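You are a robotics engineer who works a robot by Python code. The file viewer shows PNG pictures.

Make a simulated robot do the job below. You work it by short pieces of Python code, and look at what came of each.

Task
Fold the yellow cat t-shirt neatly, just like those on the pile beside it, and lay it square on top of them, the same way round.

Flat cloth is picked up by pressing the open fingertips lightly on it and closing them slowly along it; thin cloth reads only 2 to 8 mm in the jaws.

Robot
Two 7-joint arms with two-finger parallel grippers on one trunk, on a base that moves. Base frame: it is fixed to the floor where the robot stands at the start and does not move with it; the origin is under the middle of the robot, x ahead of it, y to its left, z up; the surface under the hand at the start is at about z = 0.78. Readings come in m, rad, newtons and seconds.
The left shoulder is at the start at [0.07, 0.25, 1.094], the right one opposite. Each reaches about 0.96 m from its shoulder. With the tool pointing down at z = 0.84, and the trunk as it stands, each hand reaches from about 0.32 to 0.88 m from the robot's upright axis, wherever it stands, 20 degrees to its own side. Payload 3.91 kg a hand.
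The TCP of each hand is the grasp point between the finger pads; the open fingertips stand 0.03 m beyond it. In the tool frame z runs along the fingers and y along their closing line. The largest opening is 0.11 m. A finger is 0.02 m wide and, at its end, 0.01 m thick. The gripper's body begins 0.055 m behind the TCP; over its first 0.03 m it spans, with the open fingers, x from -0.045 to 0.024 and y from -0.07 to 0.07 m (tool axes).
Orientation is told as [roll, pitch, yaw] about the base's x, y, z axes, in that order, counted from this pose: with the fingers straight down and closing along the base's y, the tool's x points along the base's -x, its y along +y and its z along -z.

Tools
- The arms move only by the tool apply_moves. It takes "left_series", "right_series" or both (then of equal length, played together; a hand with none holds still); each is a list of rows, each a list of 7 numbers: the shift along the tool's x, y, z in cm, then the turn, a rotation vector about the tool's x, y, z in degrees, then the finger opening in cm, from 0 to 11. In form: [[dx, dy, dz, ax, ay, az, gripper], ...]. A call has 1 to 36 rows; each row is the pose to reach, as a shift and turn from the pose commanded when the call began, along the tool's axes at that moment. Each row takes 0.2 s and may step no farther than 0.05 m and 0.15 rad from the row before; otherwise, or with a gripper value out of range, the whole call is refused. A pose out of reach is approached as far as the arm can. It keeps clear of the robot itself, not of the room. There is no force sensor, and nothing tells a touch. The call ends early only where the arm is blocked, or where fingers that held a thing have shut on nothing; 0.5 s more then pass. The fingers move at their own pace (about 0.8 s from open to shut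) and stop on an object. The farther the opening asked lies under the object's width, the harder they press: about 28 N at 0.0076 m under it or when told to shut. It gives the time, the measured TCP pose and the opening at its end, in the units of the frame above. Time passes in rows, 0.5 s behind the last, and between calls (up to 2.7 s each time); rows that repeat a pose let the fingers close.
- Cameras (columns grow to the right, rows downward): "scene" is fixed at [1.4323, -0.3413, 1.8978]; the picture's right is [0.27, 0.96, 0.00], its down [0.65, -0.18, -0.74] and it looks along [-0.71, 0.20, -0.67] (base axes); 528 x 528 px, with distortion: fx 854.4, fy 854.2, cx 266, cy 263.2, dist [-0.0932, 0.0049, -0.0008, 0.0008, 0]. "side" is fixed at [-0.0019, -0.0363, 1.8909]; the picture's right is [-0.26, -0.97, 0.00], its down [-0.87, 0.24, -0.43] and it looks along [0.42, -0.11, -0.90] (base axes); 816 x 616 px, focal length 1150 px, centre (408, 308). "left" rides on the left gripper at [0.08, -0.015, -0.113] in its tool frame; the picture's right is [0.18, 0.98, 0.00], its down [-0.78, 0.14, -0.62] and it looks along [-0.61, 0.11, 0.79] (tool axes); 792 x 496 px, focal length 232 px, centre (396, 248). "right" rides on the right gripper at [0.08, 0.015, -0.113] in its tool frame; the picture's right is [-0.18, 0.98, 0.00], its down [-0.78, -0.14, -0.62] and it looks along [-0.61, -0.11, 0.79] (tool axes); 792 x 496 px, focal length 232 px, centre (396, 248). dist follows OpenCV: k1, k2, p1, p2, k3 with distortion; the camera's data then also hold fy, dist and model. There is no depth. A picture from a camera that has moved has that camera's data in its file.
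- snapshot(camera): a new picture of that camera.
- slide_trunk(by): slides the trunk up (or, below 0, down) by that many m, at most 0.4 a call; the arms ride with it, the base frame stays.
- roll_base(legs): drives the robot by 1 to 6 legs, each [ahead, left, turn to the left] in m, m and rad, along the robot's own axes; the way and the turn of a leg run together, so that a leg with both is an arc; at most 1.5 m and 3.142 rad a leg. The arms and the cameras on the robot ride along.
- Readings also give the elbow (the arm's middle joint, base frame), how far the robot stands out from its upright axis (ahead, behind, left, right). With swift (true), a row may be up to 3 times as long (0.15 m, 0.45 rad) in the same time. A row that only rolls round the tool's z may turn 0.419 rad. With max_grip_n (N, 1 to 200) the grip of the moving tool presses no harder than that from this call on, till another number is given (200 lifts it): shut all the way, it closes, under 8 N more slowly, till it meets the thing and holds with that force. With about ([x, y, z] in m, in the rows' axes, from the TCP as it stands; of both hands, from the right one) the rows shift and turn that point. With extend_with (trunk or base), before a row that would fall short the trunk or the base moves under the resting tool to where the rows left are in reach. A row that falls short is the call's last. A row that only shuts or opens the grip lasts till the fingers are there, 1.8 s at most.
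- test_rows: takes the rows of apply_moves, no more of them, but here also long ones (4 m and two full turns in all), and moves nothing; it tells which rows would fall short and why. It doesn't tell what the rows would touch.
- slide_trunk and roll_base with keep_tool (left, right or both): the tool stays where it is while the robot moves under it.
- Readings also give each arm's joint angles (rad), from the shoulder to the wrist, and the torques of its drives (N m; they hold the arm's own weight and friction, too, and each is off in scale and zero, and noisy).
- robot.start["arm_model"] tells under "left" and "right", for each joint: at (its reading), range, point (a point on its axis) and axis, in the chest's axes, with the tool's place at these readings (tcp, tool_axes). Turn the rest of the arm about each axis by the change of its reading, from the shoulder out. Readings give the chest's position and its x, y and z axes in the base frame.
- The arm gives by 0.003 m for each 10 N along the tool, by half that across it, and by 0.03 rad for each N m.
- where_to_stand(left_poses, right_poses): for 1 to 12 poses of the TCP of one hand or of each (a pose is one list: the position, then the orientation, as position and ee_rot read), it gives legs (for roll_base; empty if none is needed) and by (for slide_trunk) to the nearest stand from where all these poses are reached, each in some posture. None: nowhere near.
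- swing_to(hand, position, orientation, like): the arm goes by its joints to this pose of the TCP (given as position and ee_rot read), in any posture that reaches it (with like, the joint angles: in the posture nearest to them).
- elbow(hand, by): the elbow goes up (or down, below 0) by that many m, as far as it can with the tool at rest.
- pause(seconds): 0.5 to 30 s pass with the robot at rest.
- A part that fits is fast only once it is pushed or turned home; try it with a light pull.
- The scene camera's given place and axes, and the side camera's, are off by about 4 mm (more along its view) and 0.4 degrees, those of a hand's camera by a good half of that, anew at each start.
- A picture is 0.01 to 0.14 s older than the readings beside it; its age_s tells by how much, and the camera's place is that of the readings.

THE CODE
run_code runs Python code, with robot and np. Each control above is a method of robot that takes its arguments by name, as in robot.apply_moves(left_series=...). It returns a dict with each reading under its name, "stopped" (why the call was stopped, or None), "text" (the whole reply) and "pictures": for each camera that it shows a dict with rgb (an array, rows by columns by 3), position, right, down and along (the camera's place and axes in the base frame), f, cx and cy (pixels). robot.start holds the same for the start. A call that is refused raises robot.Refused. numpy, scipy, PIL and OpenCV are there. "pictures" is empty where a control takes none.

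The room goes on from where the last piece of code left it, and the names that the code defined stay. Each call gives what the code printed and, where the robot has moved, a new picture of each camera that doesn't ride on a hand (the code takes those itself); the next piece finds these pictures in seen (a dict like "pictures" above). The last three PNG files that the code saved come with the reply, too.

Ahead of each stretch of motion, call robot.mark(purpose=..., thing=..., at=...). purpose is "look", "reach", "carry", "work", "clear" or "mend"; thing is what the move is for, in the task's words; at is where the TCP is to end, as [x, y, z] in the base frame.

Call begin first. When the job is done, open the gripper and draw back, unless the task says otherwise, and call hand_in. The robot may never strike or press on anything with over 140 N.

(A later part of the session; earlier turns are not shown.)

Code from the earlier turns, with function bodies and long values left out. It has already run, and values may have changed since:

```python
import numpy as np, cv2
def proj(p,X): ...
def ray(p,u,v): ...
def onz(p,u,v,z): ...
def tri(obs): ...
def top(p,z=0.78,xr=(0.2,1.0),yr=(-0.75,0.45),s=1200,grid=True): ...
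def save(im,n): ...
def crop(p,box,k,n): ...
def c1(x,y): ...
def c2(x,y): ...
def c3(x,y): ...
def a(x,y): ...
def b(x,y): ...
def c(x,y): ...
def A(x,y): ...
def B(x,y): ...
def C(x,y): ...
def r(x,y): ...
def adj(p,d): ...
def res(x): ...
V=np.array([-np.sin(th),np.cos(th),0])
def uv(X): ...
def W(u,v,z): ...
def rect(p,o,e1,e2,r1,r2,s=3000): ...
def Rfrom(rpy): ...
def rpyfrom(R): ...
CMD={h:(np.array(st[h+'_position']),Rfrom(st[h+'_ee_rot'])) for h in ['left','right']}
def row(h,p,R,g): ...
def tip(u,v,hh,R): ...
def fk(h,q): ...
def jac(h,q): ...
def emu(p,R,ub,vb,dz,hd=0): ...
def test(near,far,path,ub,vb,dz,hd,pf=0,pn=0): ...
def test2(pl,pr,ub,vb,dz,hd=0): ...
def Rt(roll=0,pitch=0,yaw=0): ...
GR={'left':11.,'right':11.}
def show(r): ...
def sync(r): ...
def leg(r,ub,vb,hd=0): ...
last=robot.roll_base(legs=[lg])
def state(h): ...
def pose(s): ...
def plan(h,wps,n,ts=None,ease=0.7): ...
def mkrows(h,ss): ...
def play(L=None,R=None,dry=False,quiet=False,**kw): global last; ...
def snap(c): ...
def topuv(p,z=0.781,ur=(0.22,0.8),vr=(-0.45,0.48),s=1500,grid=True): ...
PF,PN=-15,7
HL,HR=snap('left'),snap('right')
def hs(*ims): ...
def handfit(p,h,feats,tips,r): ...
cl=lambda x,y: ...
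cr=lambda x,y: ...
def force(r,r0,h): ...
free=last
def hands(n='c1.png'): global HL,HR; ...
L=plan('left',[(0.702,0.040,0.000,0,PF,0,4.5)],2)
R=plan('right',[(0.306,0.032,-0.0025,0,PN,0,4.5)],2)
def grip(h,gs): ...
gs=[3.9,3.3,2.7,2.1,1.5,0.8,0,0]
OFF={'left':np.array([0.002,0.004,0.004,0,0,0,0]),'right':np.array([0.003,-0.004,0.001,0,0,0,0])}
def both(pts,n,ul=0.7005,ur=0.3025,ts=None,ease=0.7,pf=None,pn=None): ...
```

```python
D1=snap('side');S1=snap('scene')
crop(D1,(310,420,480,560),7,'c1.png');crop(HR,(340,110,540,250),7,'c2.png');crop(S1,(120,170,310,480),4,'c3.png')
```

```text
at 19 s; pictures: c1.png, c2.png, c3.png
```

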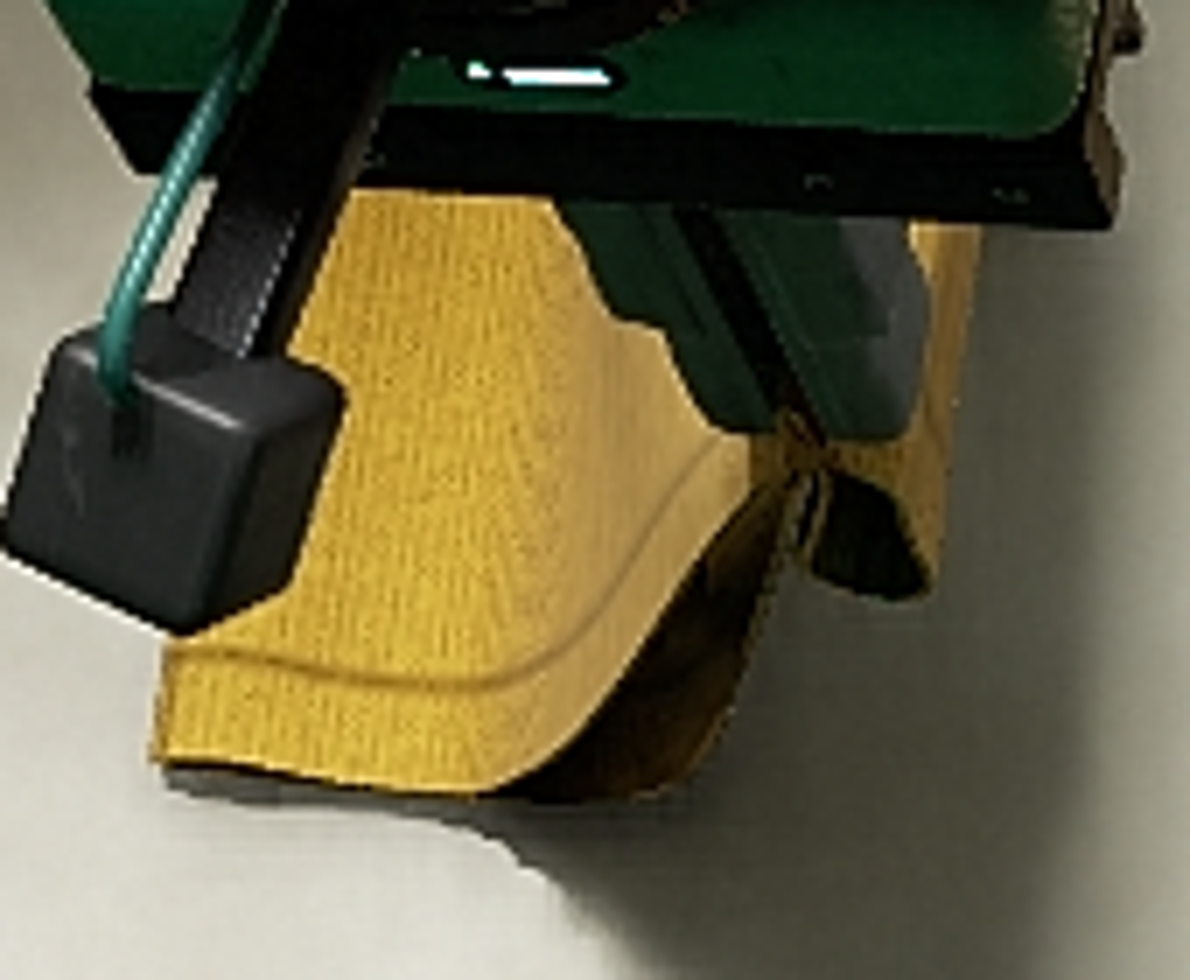

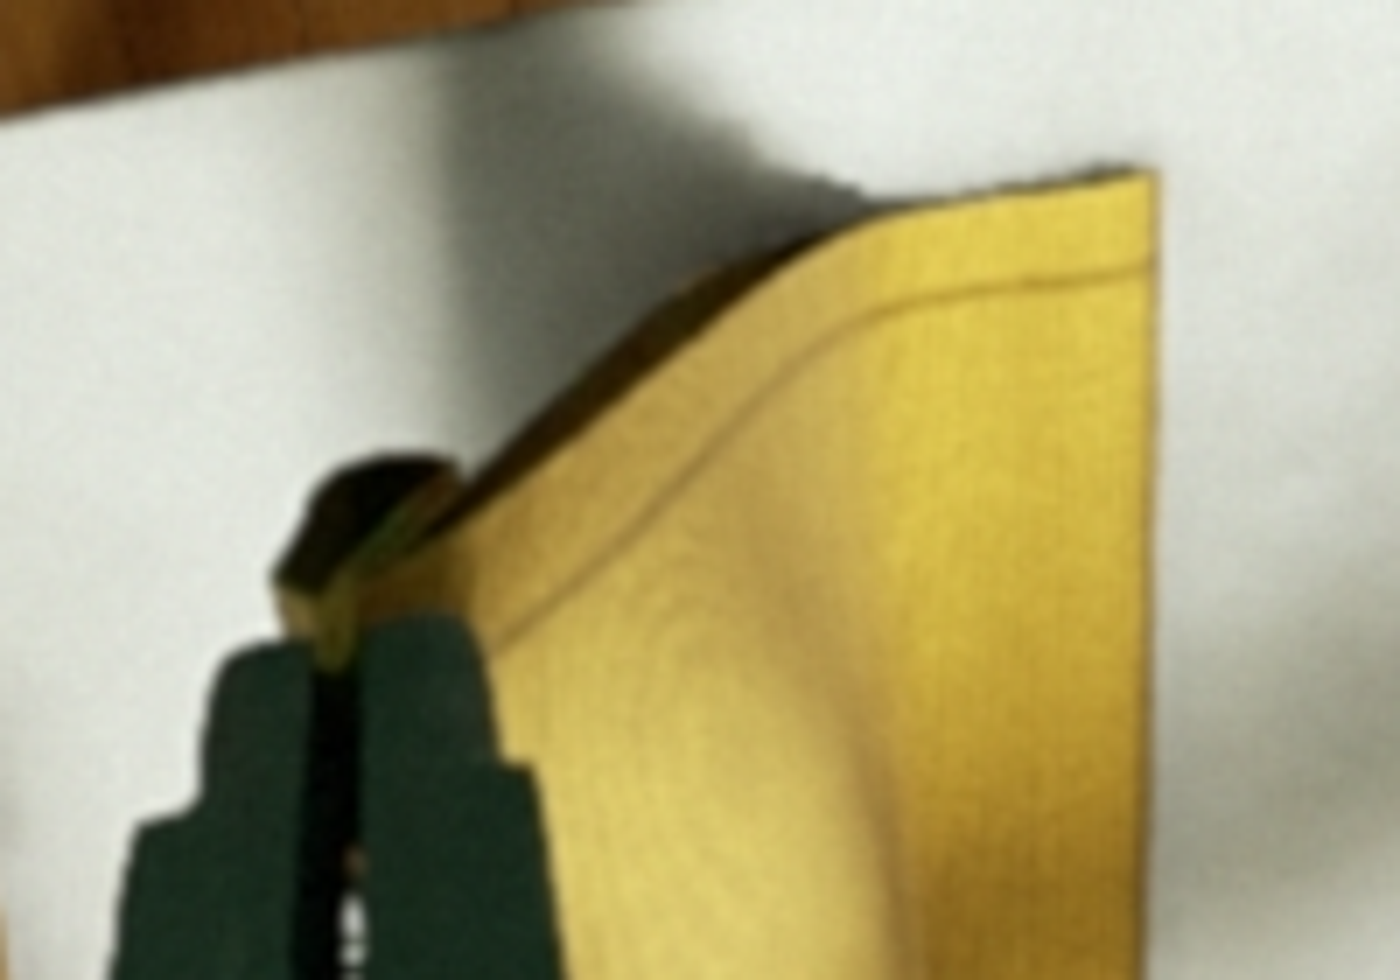

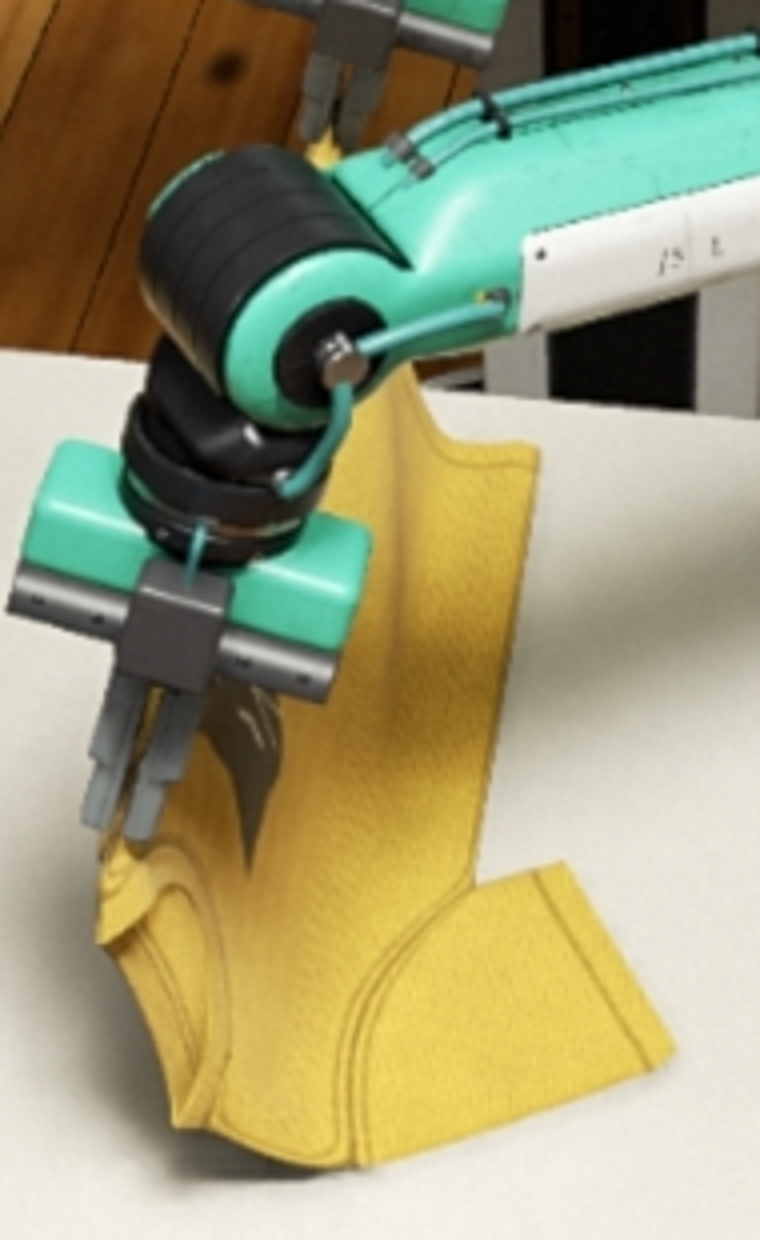

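```python
robot.mark(purpose='work',thing='yellow cat t-shirt',at=W(0.7,-0.14,1.16).tolist())
play(*both([(-0.09,0.29,-26,0),(-0.16,0.355,-35,0)],11))
hands()
```

```text
left tip uvh [ 0.702  -0.1551  0.3602] err mm [-0.5  0.8  1.3] rot err [ 0.2 -0.2 -0. ] w 0.0037 tq [37.55, 2.89, 3.11, 1.04, 0.36, 0.55, 0.08]
right tip uvh [ 0.3049 -0.1625  0.3565] err mm [-0.5  1.5  0.5] rot err [-0.1  0.1 -0. ] w 0.0034 tq [13.43, -3.0, 5.43, -6.53, -0.16, 0.53, -0.05]
stopped None clock 22.8 base [-0.0373, 0.0862, -0.396] chest [-0.0329, 0.084, 1.0937]
at 23 s; pictures: scene, side, c1.png
```

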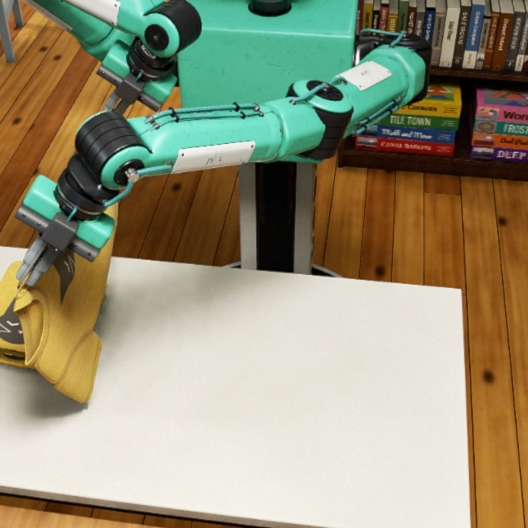

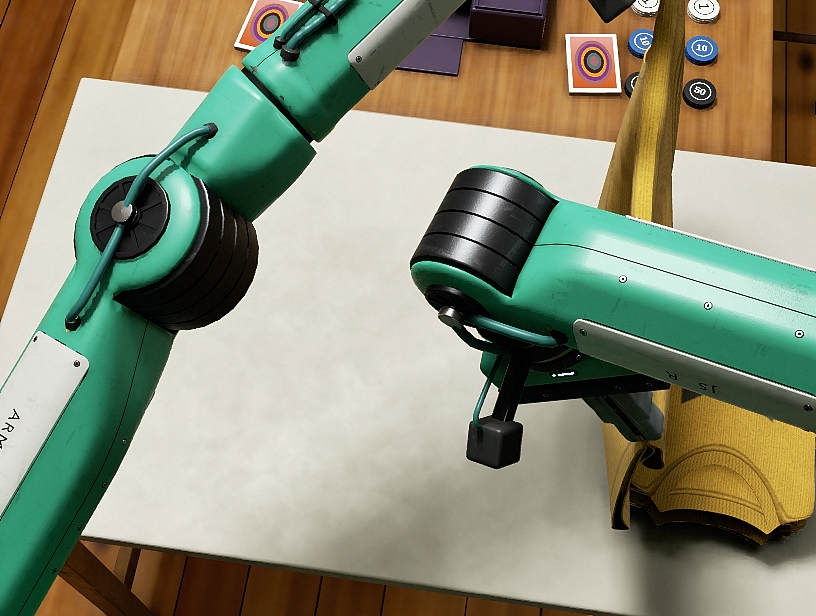

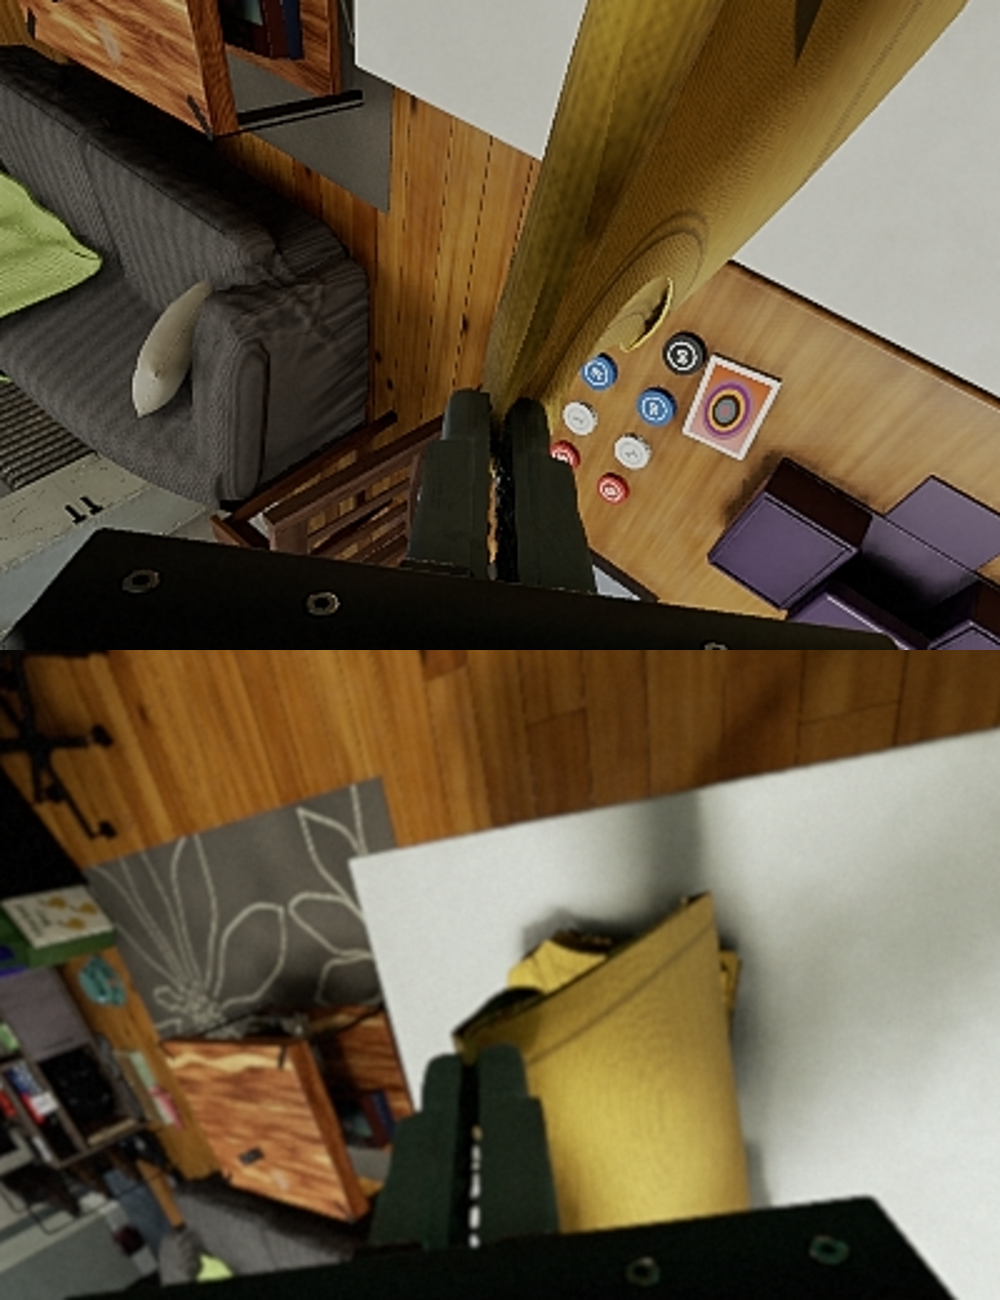

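```python
S1=snap('scene');crop(S1,(0,180,160,440),5,'c1.png')
def onv(p,x,y,v):
    d=ray(p,x,y);return p['position']+d*(v-p['position']@V)/(d@V)
for v in (-0.15,-0.165,-0.18): print(uv(onv(S1,87,405,v)),uv(onv(S1,102,340,v)))
for vf,ro in [(0.19,-40),(0.21,-40),(0.21,-32),(0.23,-32),(0.23,-25)]:
    print(vf,ro);play(*both([(-0.11,0.31,-35,0),(0.04,0.17,-35,0),(vf-0.04,0.04,ro,0),(vf,0.012,ro,0),(vf+0.02,0.05,ro+5,2)],24),dry=True)
```

```text
[ 0.627  -0.15    0.7904] [ 0.5175 -0.15    0.8297]
[ 0.597 -0.165  0.75 ] [ 0.4835 -0.165   0.7907]
[ 0.567  -0.18    0.7096] [ 0.4495 -0.18    0.7517]
0.19 -40
TEST every row is in reach
0.21 -40
TEST every row is in reach
0.21 -32
TEST every row is in reach
0.23 -32
TEST every row is in reach
0.23 -25
TEST every row is in reach
at 23 s; pictures: scene, side, c1.png
```

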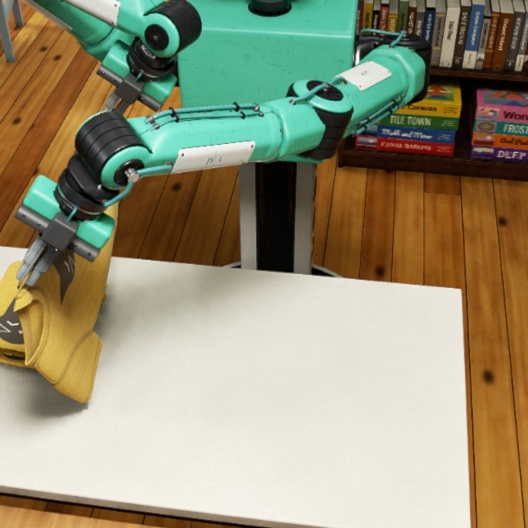

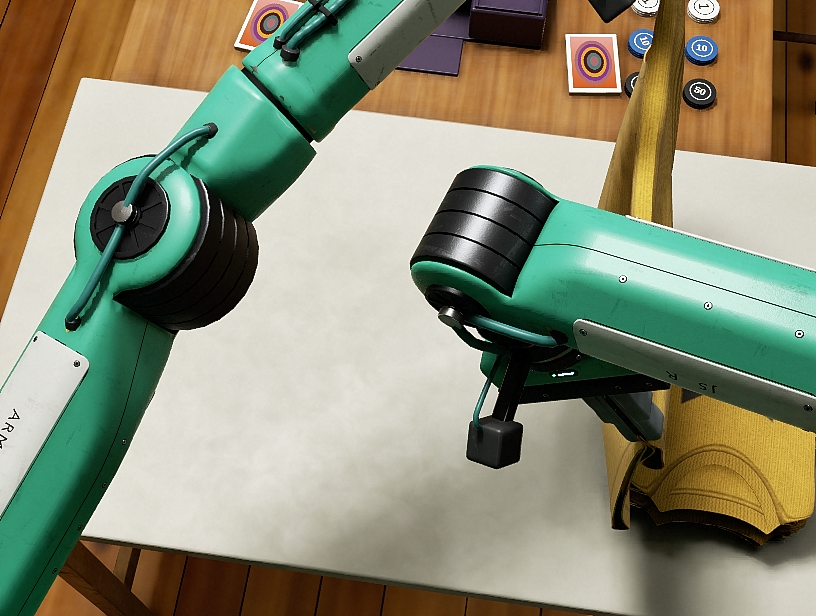

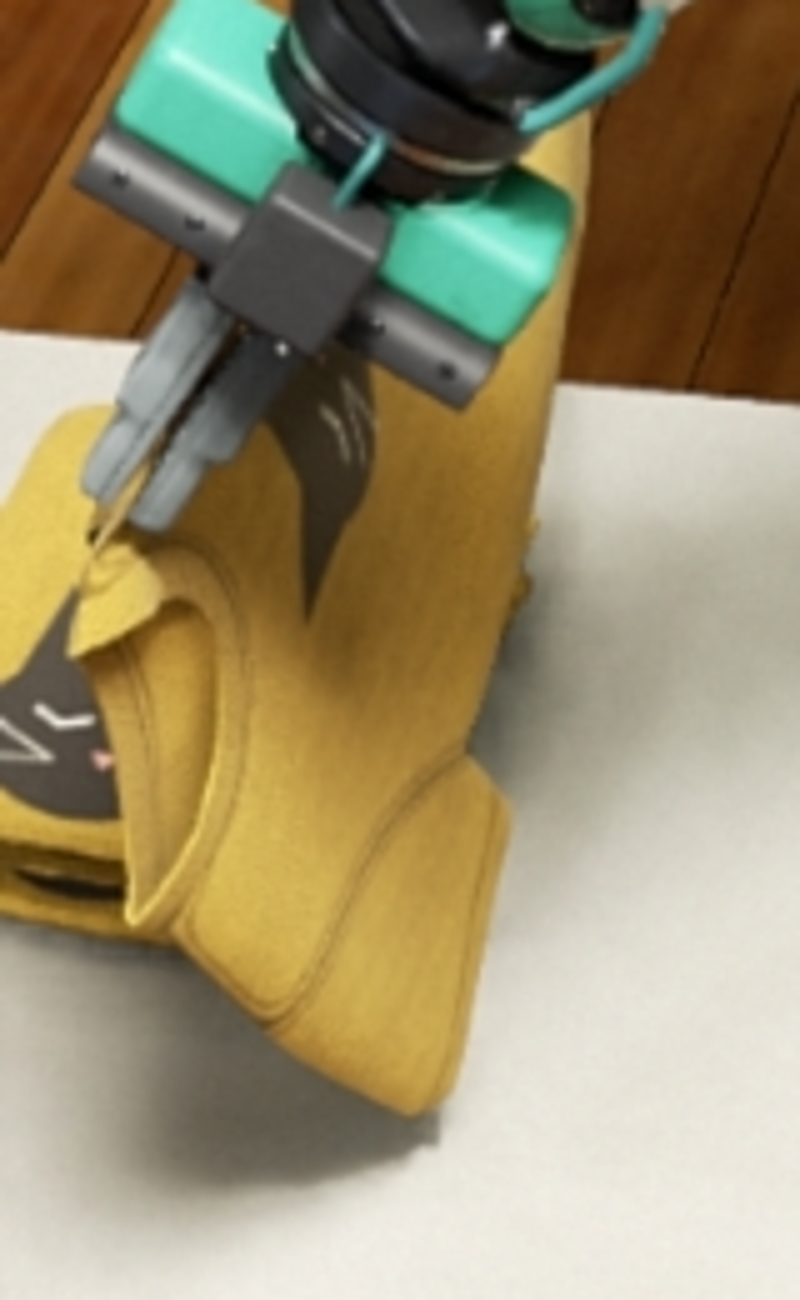

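```python
robot.mark(purpose='work',thing='yellow cat t-shirt',at=W(0.7,0.23,0.82).tolist())
play(*both([(-0.12,0.335,-35,0),(-0.06,0.288,-35,0),(0.0,0.232,-35,0),(0.07,0.16,-36,0)],15))
hands()
```

```text
left tip uvh [0.7022 0.0756 0.1645] err mm [-0.2  1.5  0.6] rot err [ 0.2  0.2 -0. ] w 0.0037 tq [39.55, 0.31, 7.5, 2.05, 0.19, 0.66, 0.17]
right tip uvh [0.3053 0.0664 0.1616] err mm [-0.2  0.4  0.6] rot err [0.2 0.1 0.1] w 0.0034 tq [19.13, 6.28, 6.45, -4.76, 0.15, 0.6, 0.01]
stopped None clock 27.5 base [-0.0373, 0.0863, -0.396] chest [-0.0318, 0.0856, 1.0935]
at 28 s; pictures: scene, side, c1.png
```

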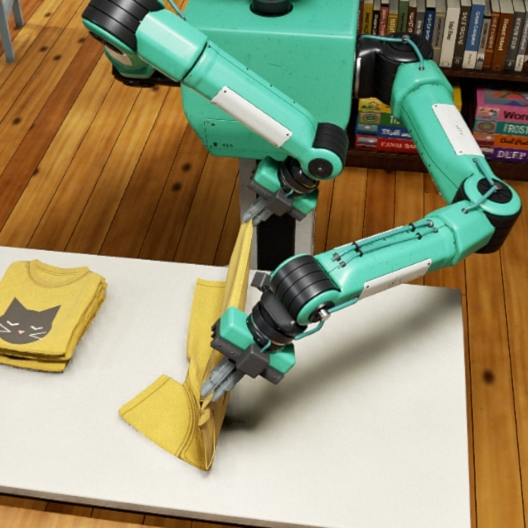

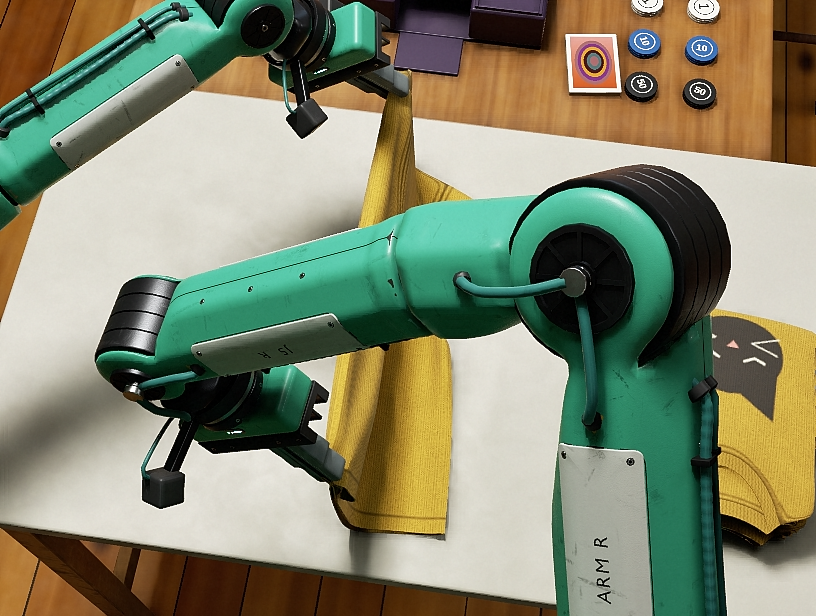

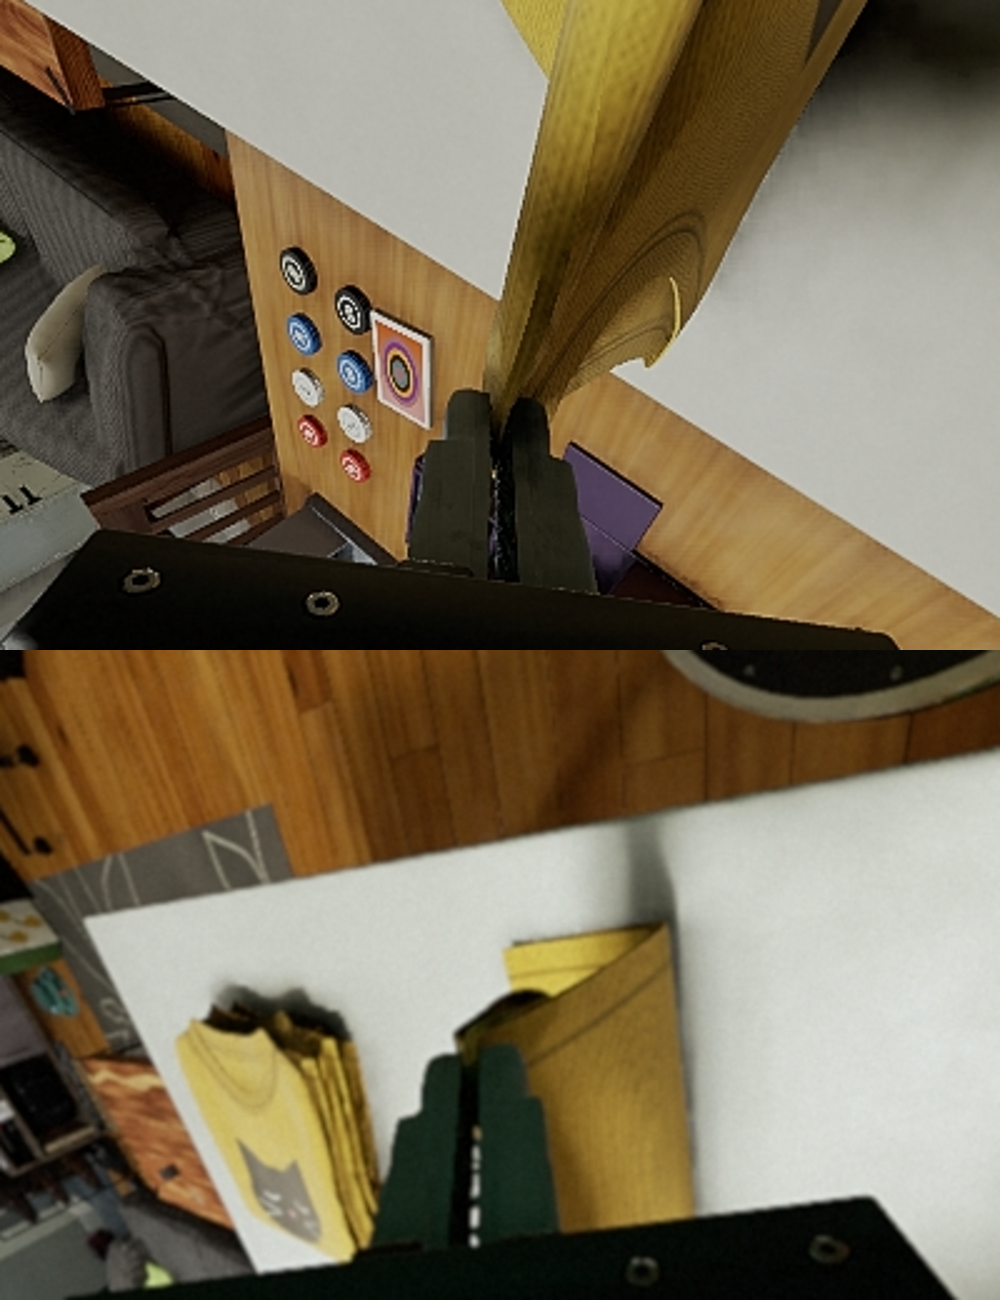

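```python
S1=snap('scene');print(uv(onz(S1,119,410,0.781)),uv(onz(S1,195,279,0.781)))
r_=play(*both([(0.115,0.128,-36,0),(0.17,0.078,-36,0),(0.218,0.032,-36,0),(0.24,0.012,-36,0)],12))
if r_: hands()
```

```text
[ 0.6224 -0.0982  0.781 ] [ 0.2974 -0.0359  0.781 ]
left tip uvh [0.7026 0.2448 0.0172] err mm [-0.   0.7  1.3] rot err [ 0.1 -0.2  0.2] w 0.0037 tq [36.82, 1.96, 7.29, 2.62, 0.33, 0.47, 0.16]
right tip uvh [0.3048 0.2352 0.0127] err mm [-0.7 -0.7 -0.3] rot err [0.  0.1 0.2] w 0.0036 tq [19.79, -3.37, 9.0, 0.49, 0.19, 0.42, 0.0]
stopped None clock 31.9 base [-0.0373, 0.0863, -0.396] chest [-0.031, 0.087, 1.0922]
at 32 s; pictures: scene, side, c1.png
```

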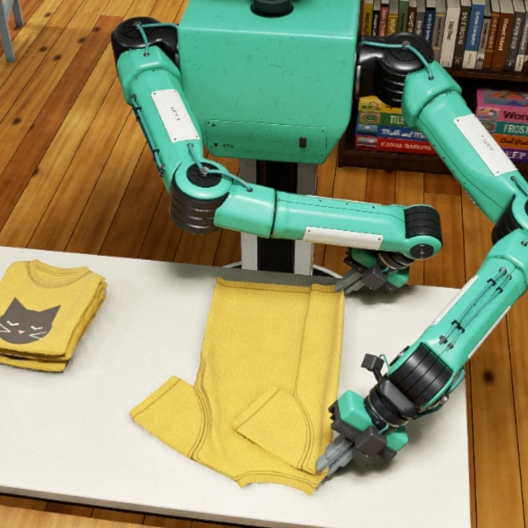

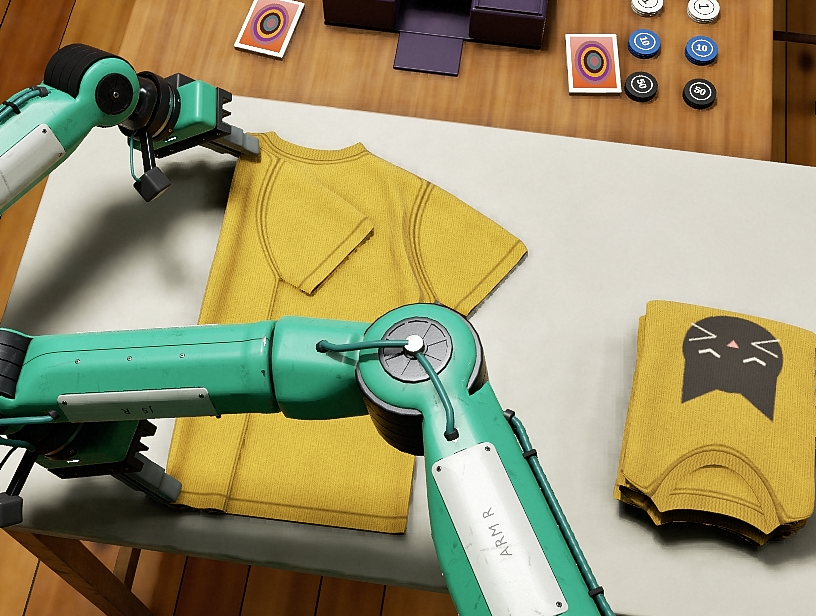

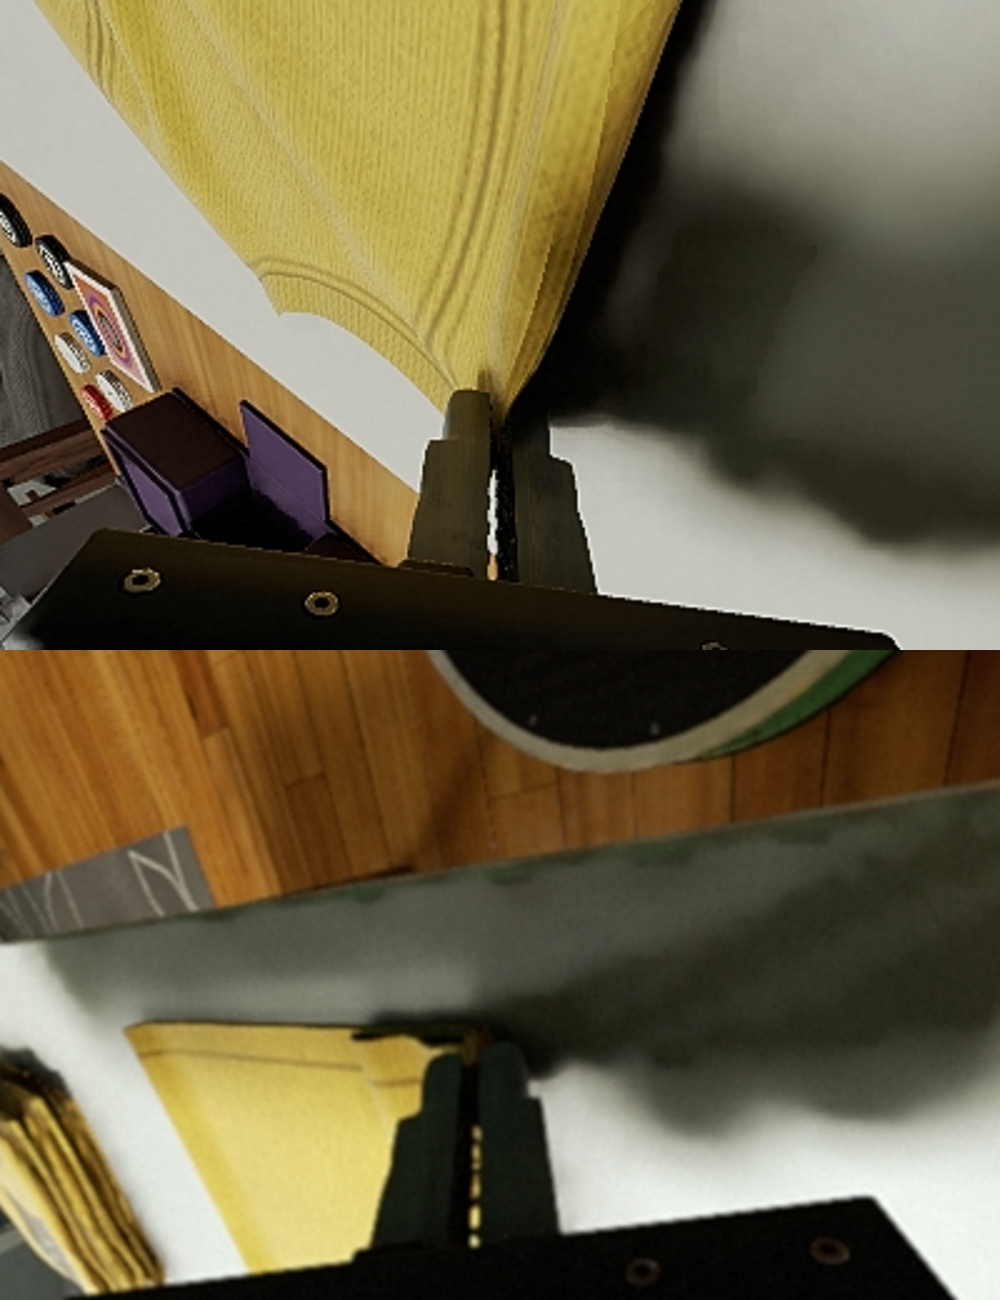

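```python
robot.mark(purpose='clear',thing='yellow cat t-shirt',at=W(0.7,0.27,0.87).tolist())
L1,R1=both([(0.241,0.014,-36,1.5)],2,ease=0)
sl=lambda v,hh,ro,g:np.array([0.7005,v,hh,ro,PF,0,g])+OFF['left']
sr=lambda v,hh,ro,g:np.array([0.3025,v,hh,ro,PN,0,g])+OFF['right']
pts=[(0.2405,0.013,-36,1.4),(0.242,0.015,-36,1.8),(0.25,0.02,-34,2),(0.262,0.033,-30,2),(0.268,0.052,-25,2.5),(0.262,0.075,-20,3)]
r_=play(np.array([sl(*p) for p in pts]),np.array([sr(*p) for p in pts]))
if r_:
    S1=snap('scene');D1=snap('side');save(topuv(S1,vr=(-0.25,0.4),s=2000),'c1.png');save(topuv(D1,vr=(-0.25,0.4),s=2000),'c2.png')
```

```text
TEST right hand would fall short: row 2, 3 (row 2: joint 2, 6 at its end (1 is at the shoulder); short by 0.004 m and 0.0 rad; another posture of the arm reaches the last pose; with extend_with the robot looks for a place from which the rows are in reach)
at 32 s; pictures: scene, side
```

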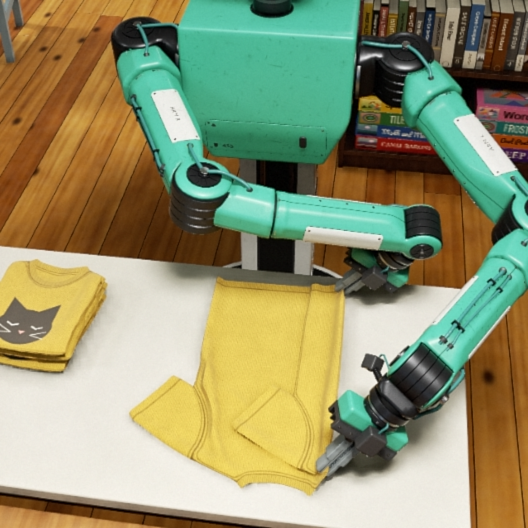

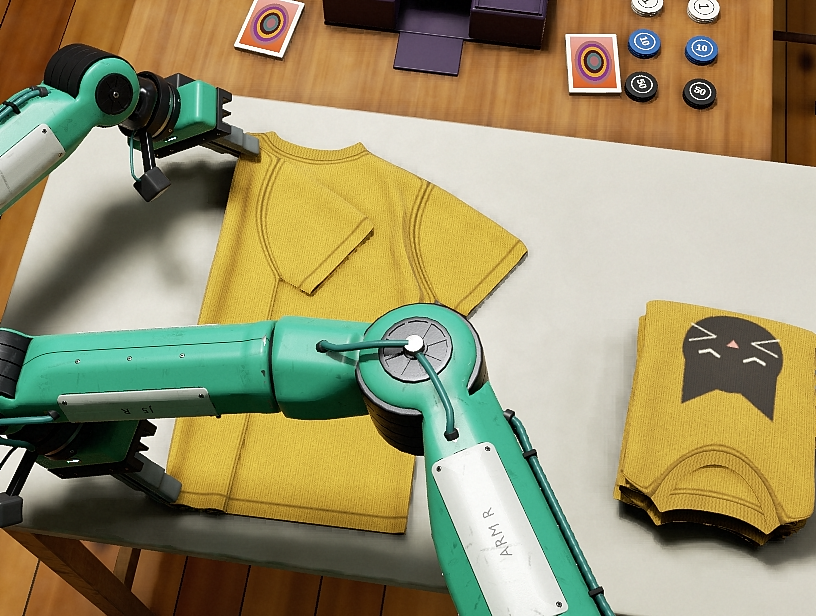

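```python
S1=snap('scene');D1=snap('side');save(topuv(S1,vr=(-0.25,0.4),s=2000),'c1.png');save(topuv(D1,vr=(-0.25,0.4),s=2000),'c2.png')
crop(D1,(150,110,400,320),5,'c3.png')
```

```text
at 32 s; pictures: c1.png, c2.png, c3.png
```

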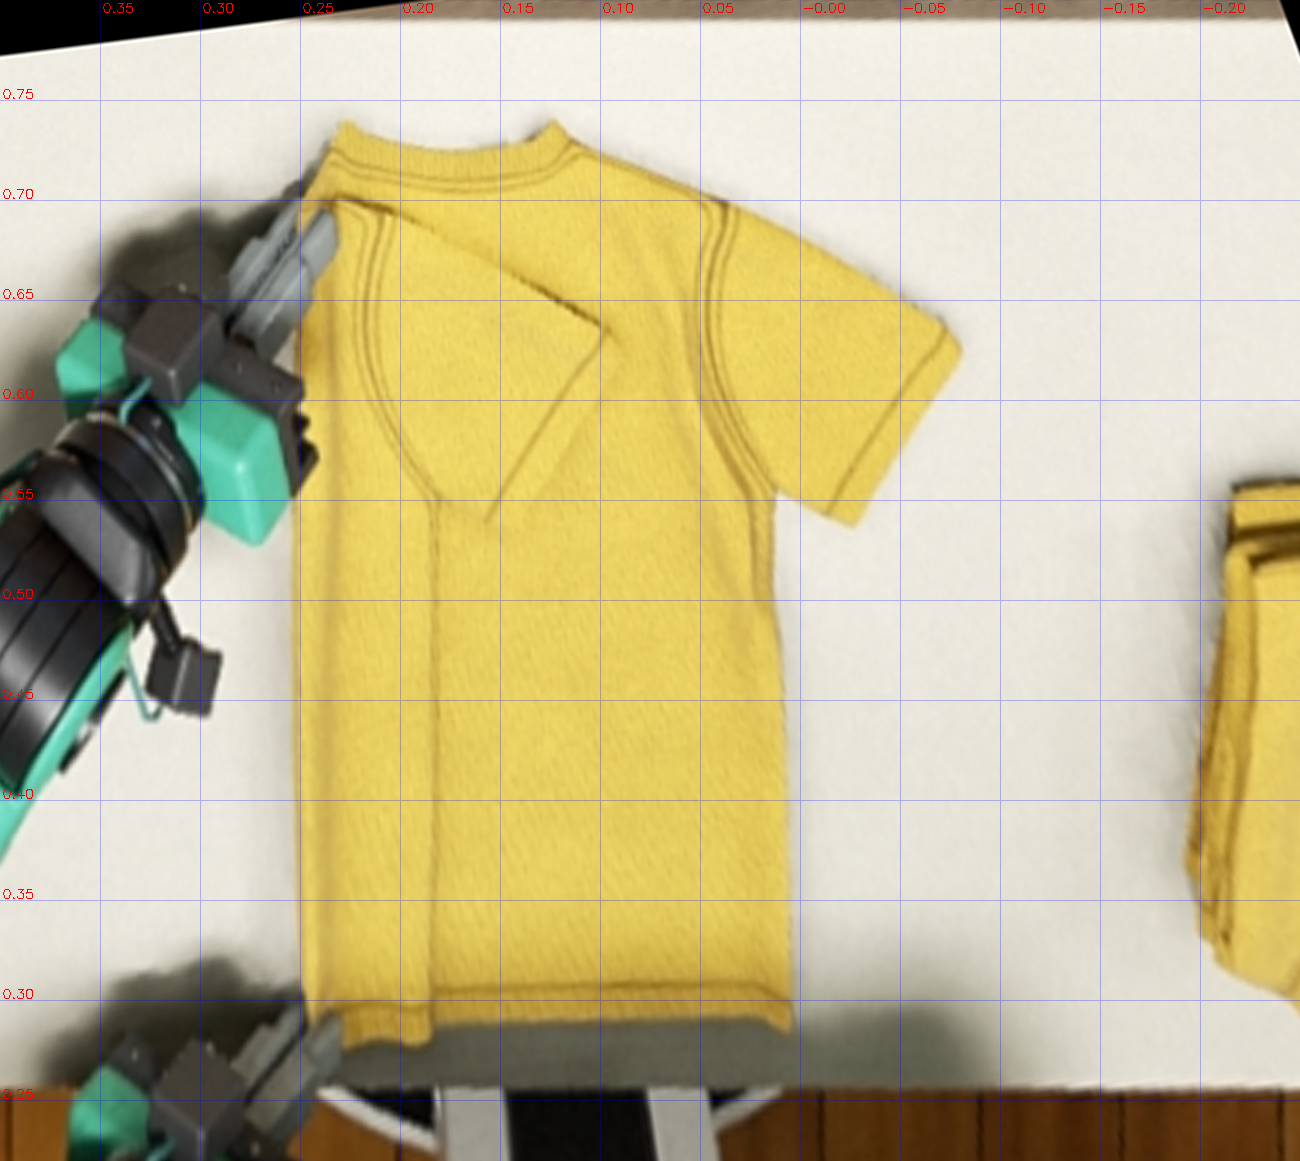

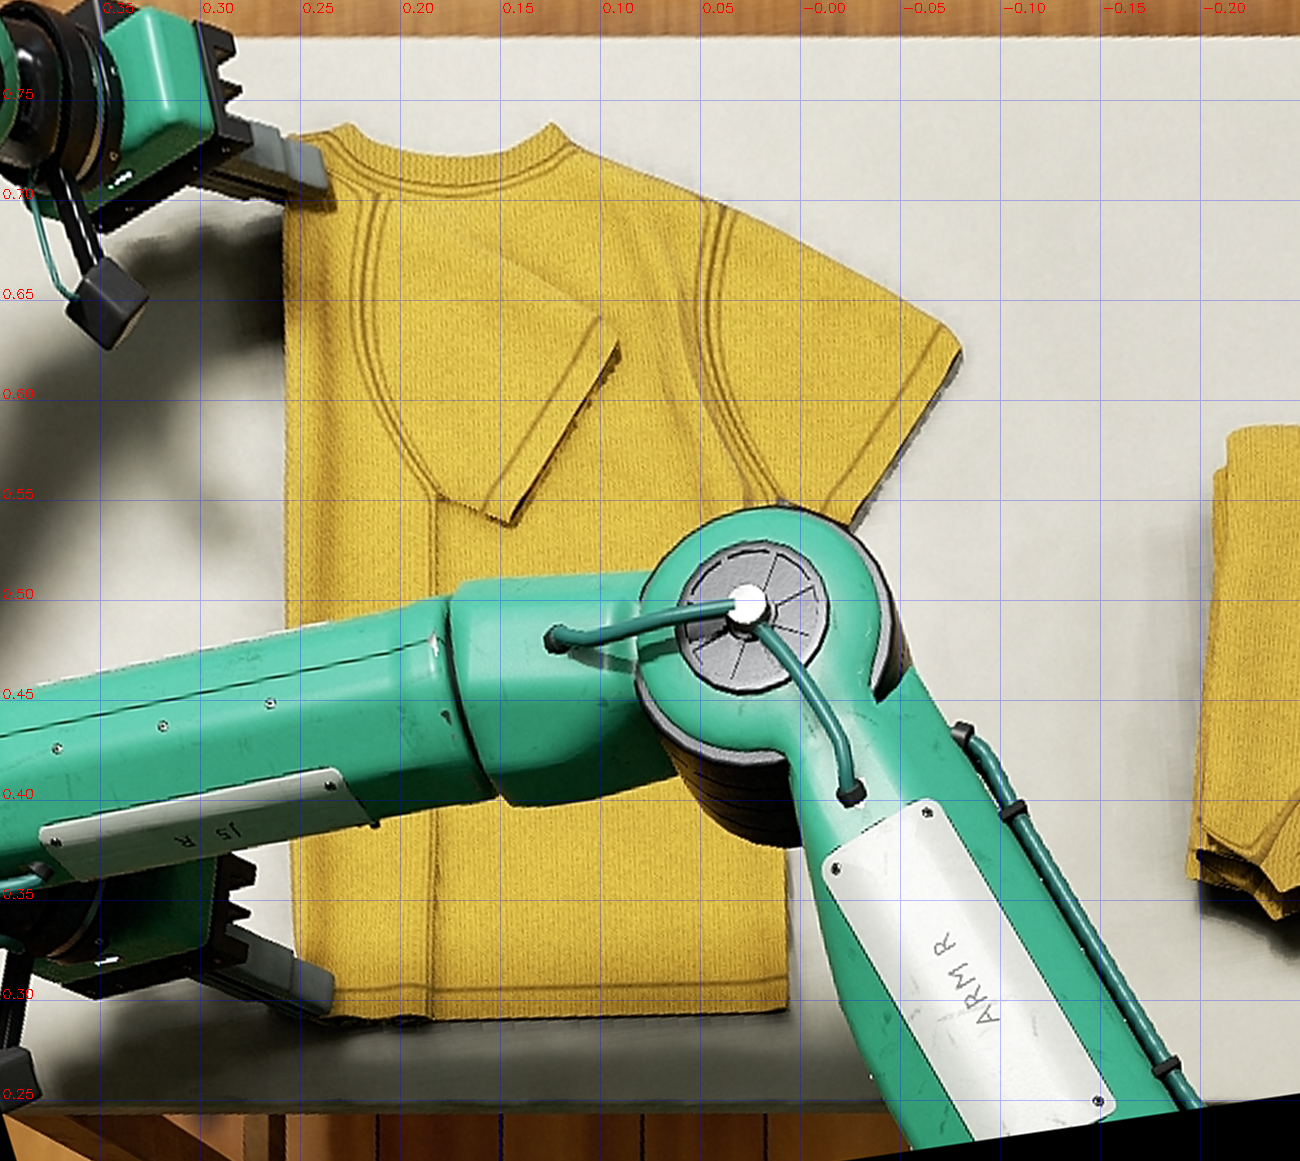

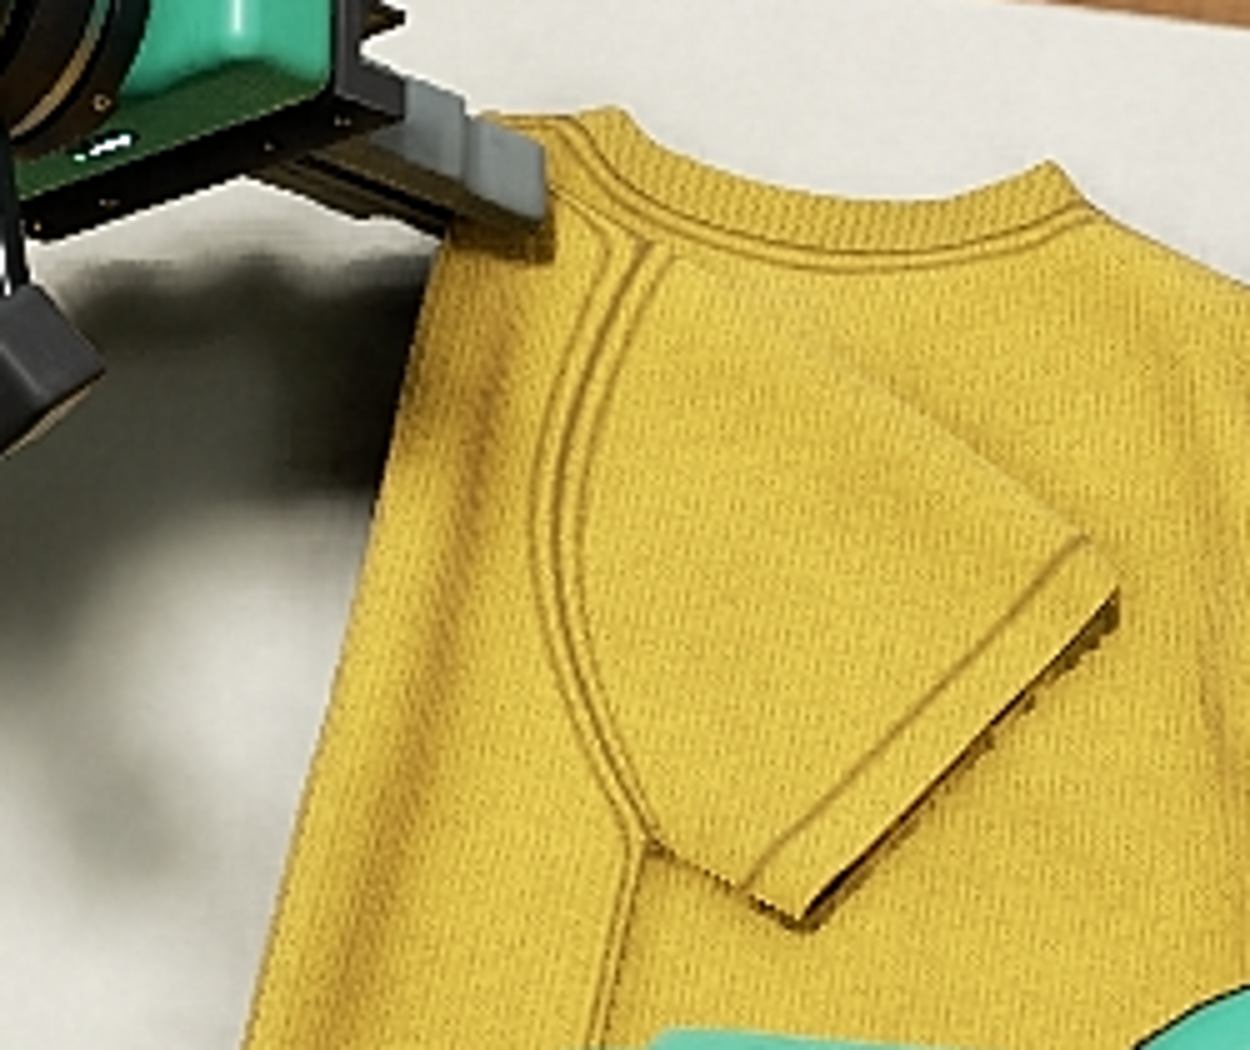

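```python
def TL(u,v,hh,ro,pi,ya,g): return np.array([u,v,hh,ro,pi,ya,g])+OFF['left']
def TR(u,v,hh,ro,pi,ya,g): return np.array([u,v,hh,ro,pi,ya,g])+OFF['right']
pts=[(0.2402,0.0125,-35.5,1.4),(0.241,0.014,-34.5,1.8),(0.248,0.018,-31,2),(0.259,0.028,-26,2),(0.266,0.044,-20,2.3),(0.262,0.064,-15,2.6)]
La=np.array([sl(*p) for p in pts]);Ra=np.array([sr(*p) for p in pts])
def cont(h,first,wps,n,**kw):
    keep=(CMD[h],GR[h]);CMD[h]=pose(first[-1]);GR[h]=first[-1][6]
    out=plan(h,wps,n,**kw);CMD[h],GR[h]=keep
    return np.vstack([first,out])
L=cont('left',La,[TL(0.68,0.2,0.095,-8,-11,-8,3),TL(0.62,0.03,0.075,0,-3,-26,3.2),TL(0.5935,-0.034,0.03,0,0,-31,3.2)],13,ease=0.5)
R=cont('right',Ra,[TR(0.304,0.21,0.09,-8,6,0,3),TR(0.305,0.08,0.07,0,3,0,3.2),TR(0.306,0.029,0.03,0,0,0,3.2)],13,ease=0.5)
r_=play(L,R)
if r_:
    S1=snap('scene');D1=snap('side');save(topuv(S1,vr=(-0.25,0.4),s=2000),'c1.png');save(topuv(D1,vr=(-0.25,0.4),s=2000),'c2.png')
    HL,HR=snap('left'),snap('right')
    save(hs(topuv(HL,ur=(0.48,0.73),vr=(-0.12,0.3),s=2000),topuv(HR,ur=(0.23,0.48),vr=(-0.08,0.32),s=2000)),'c3.png')
```

```text
left tip uvh [ 0.5954 -0.0293  0.0354] err mm [-0.   0.6  1.4] rot err [0.1 0.1 0.1] w 0.0298 tq [37.1, -1.57, 6.47, 0.54, 0.15, -0.02, 0.06]
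right tip uvh [0.3077 0.0252 0.0319] err mm [-1.2  0.2  0.9] rot err [ 0.   0.3 -0. ] w 0.0325 tq [20.36, -0.49, 8.44, 0.46, -0.04, -0.06, -0.02]
stopped None clock 37.0 base [-0.0373, 0.0862, -0.396] chest [-0.0321, 0.0846, 1.0936]
at 37 s; pictures: scene, side, c1.png, c2.png, c3.png
```

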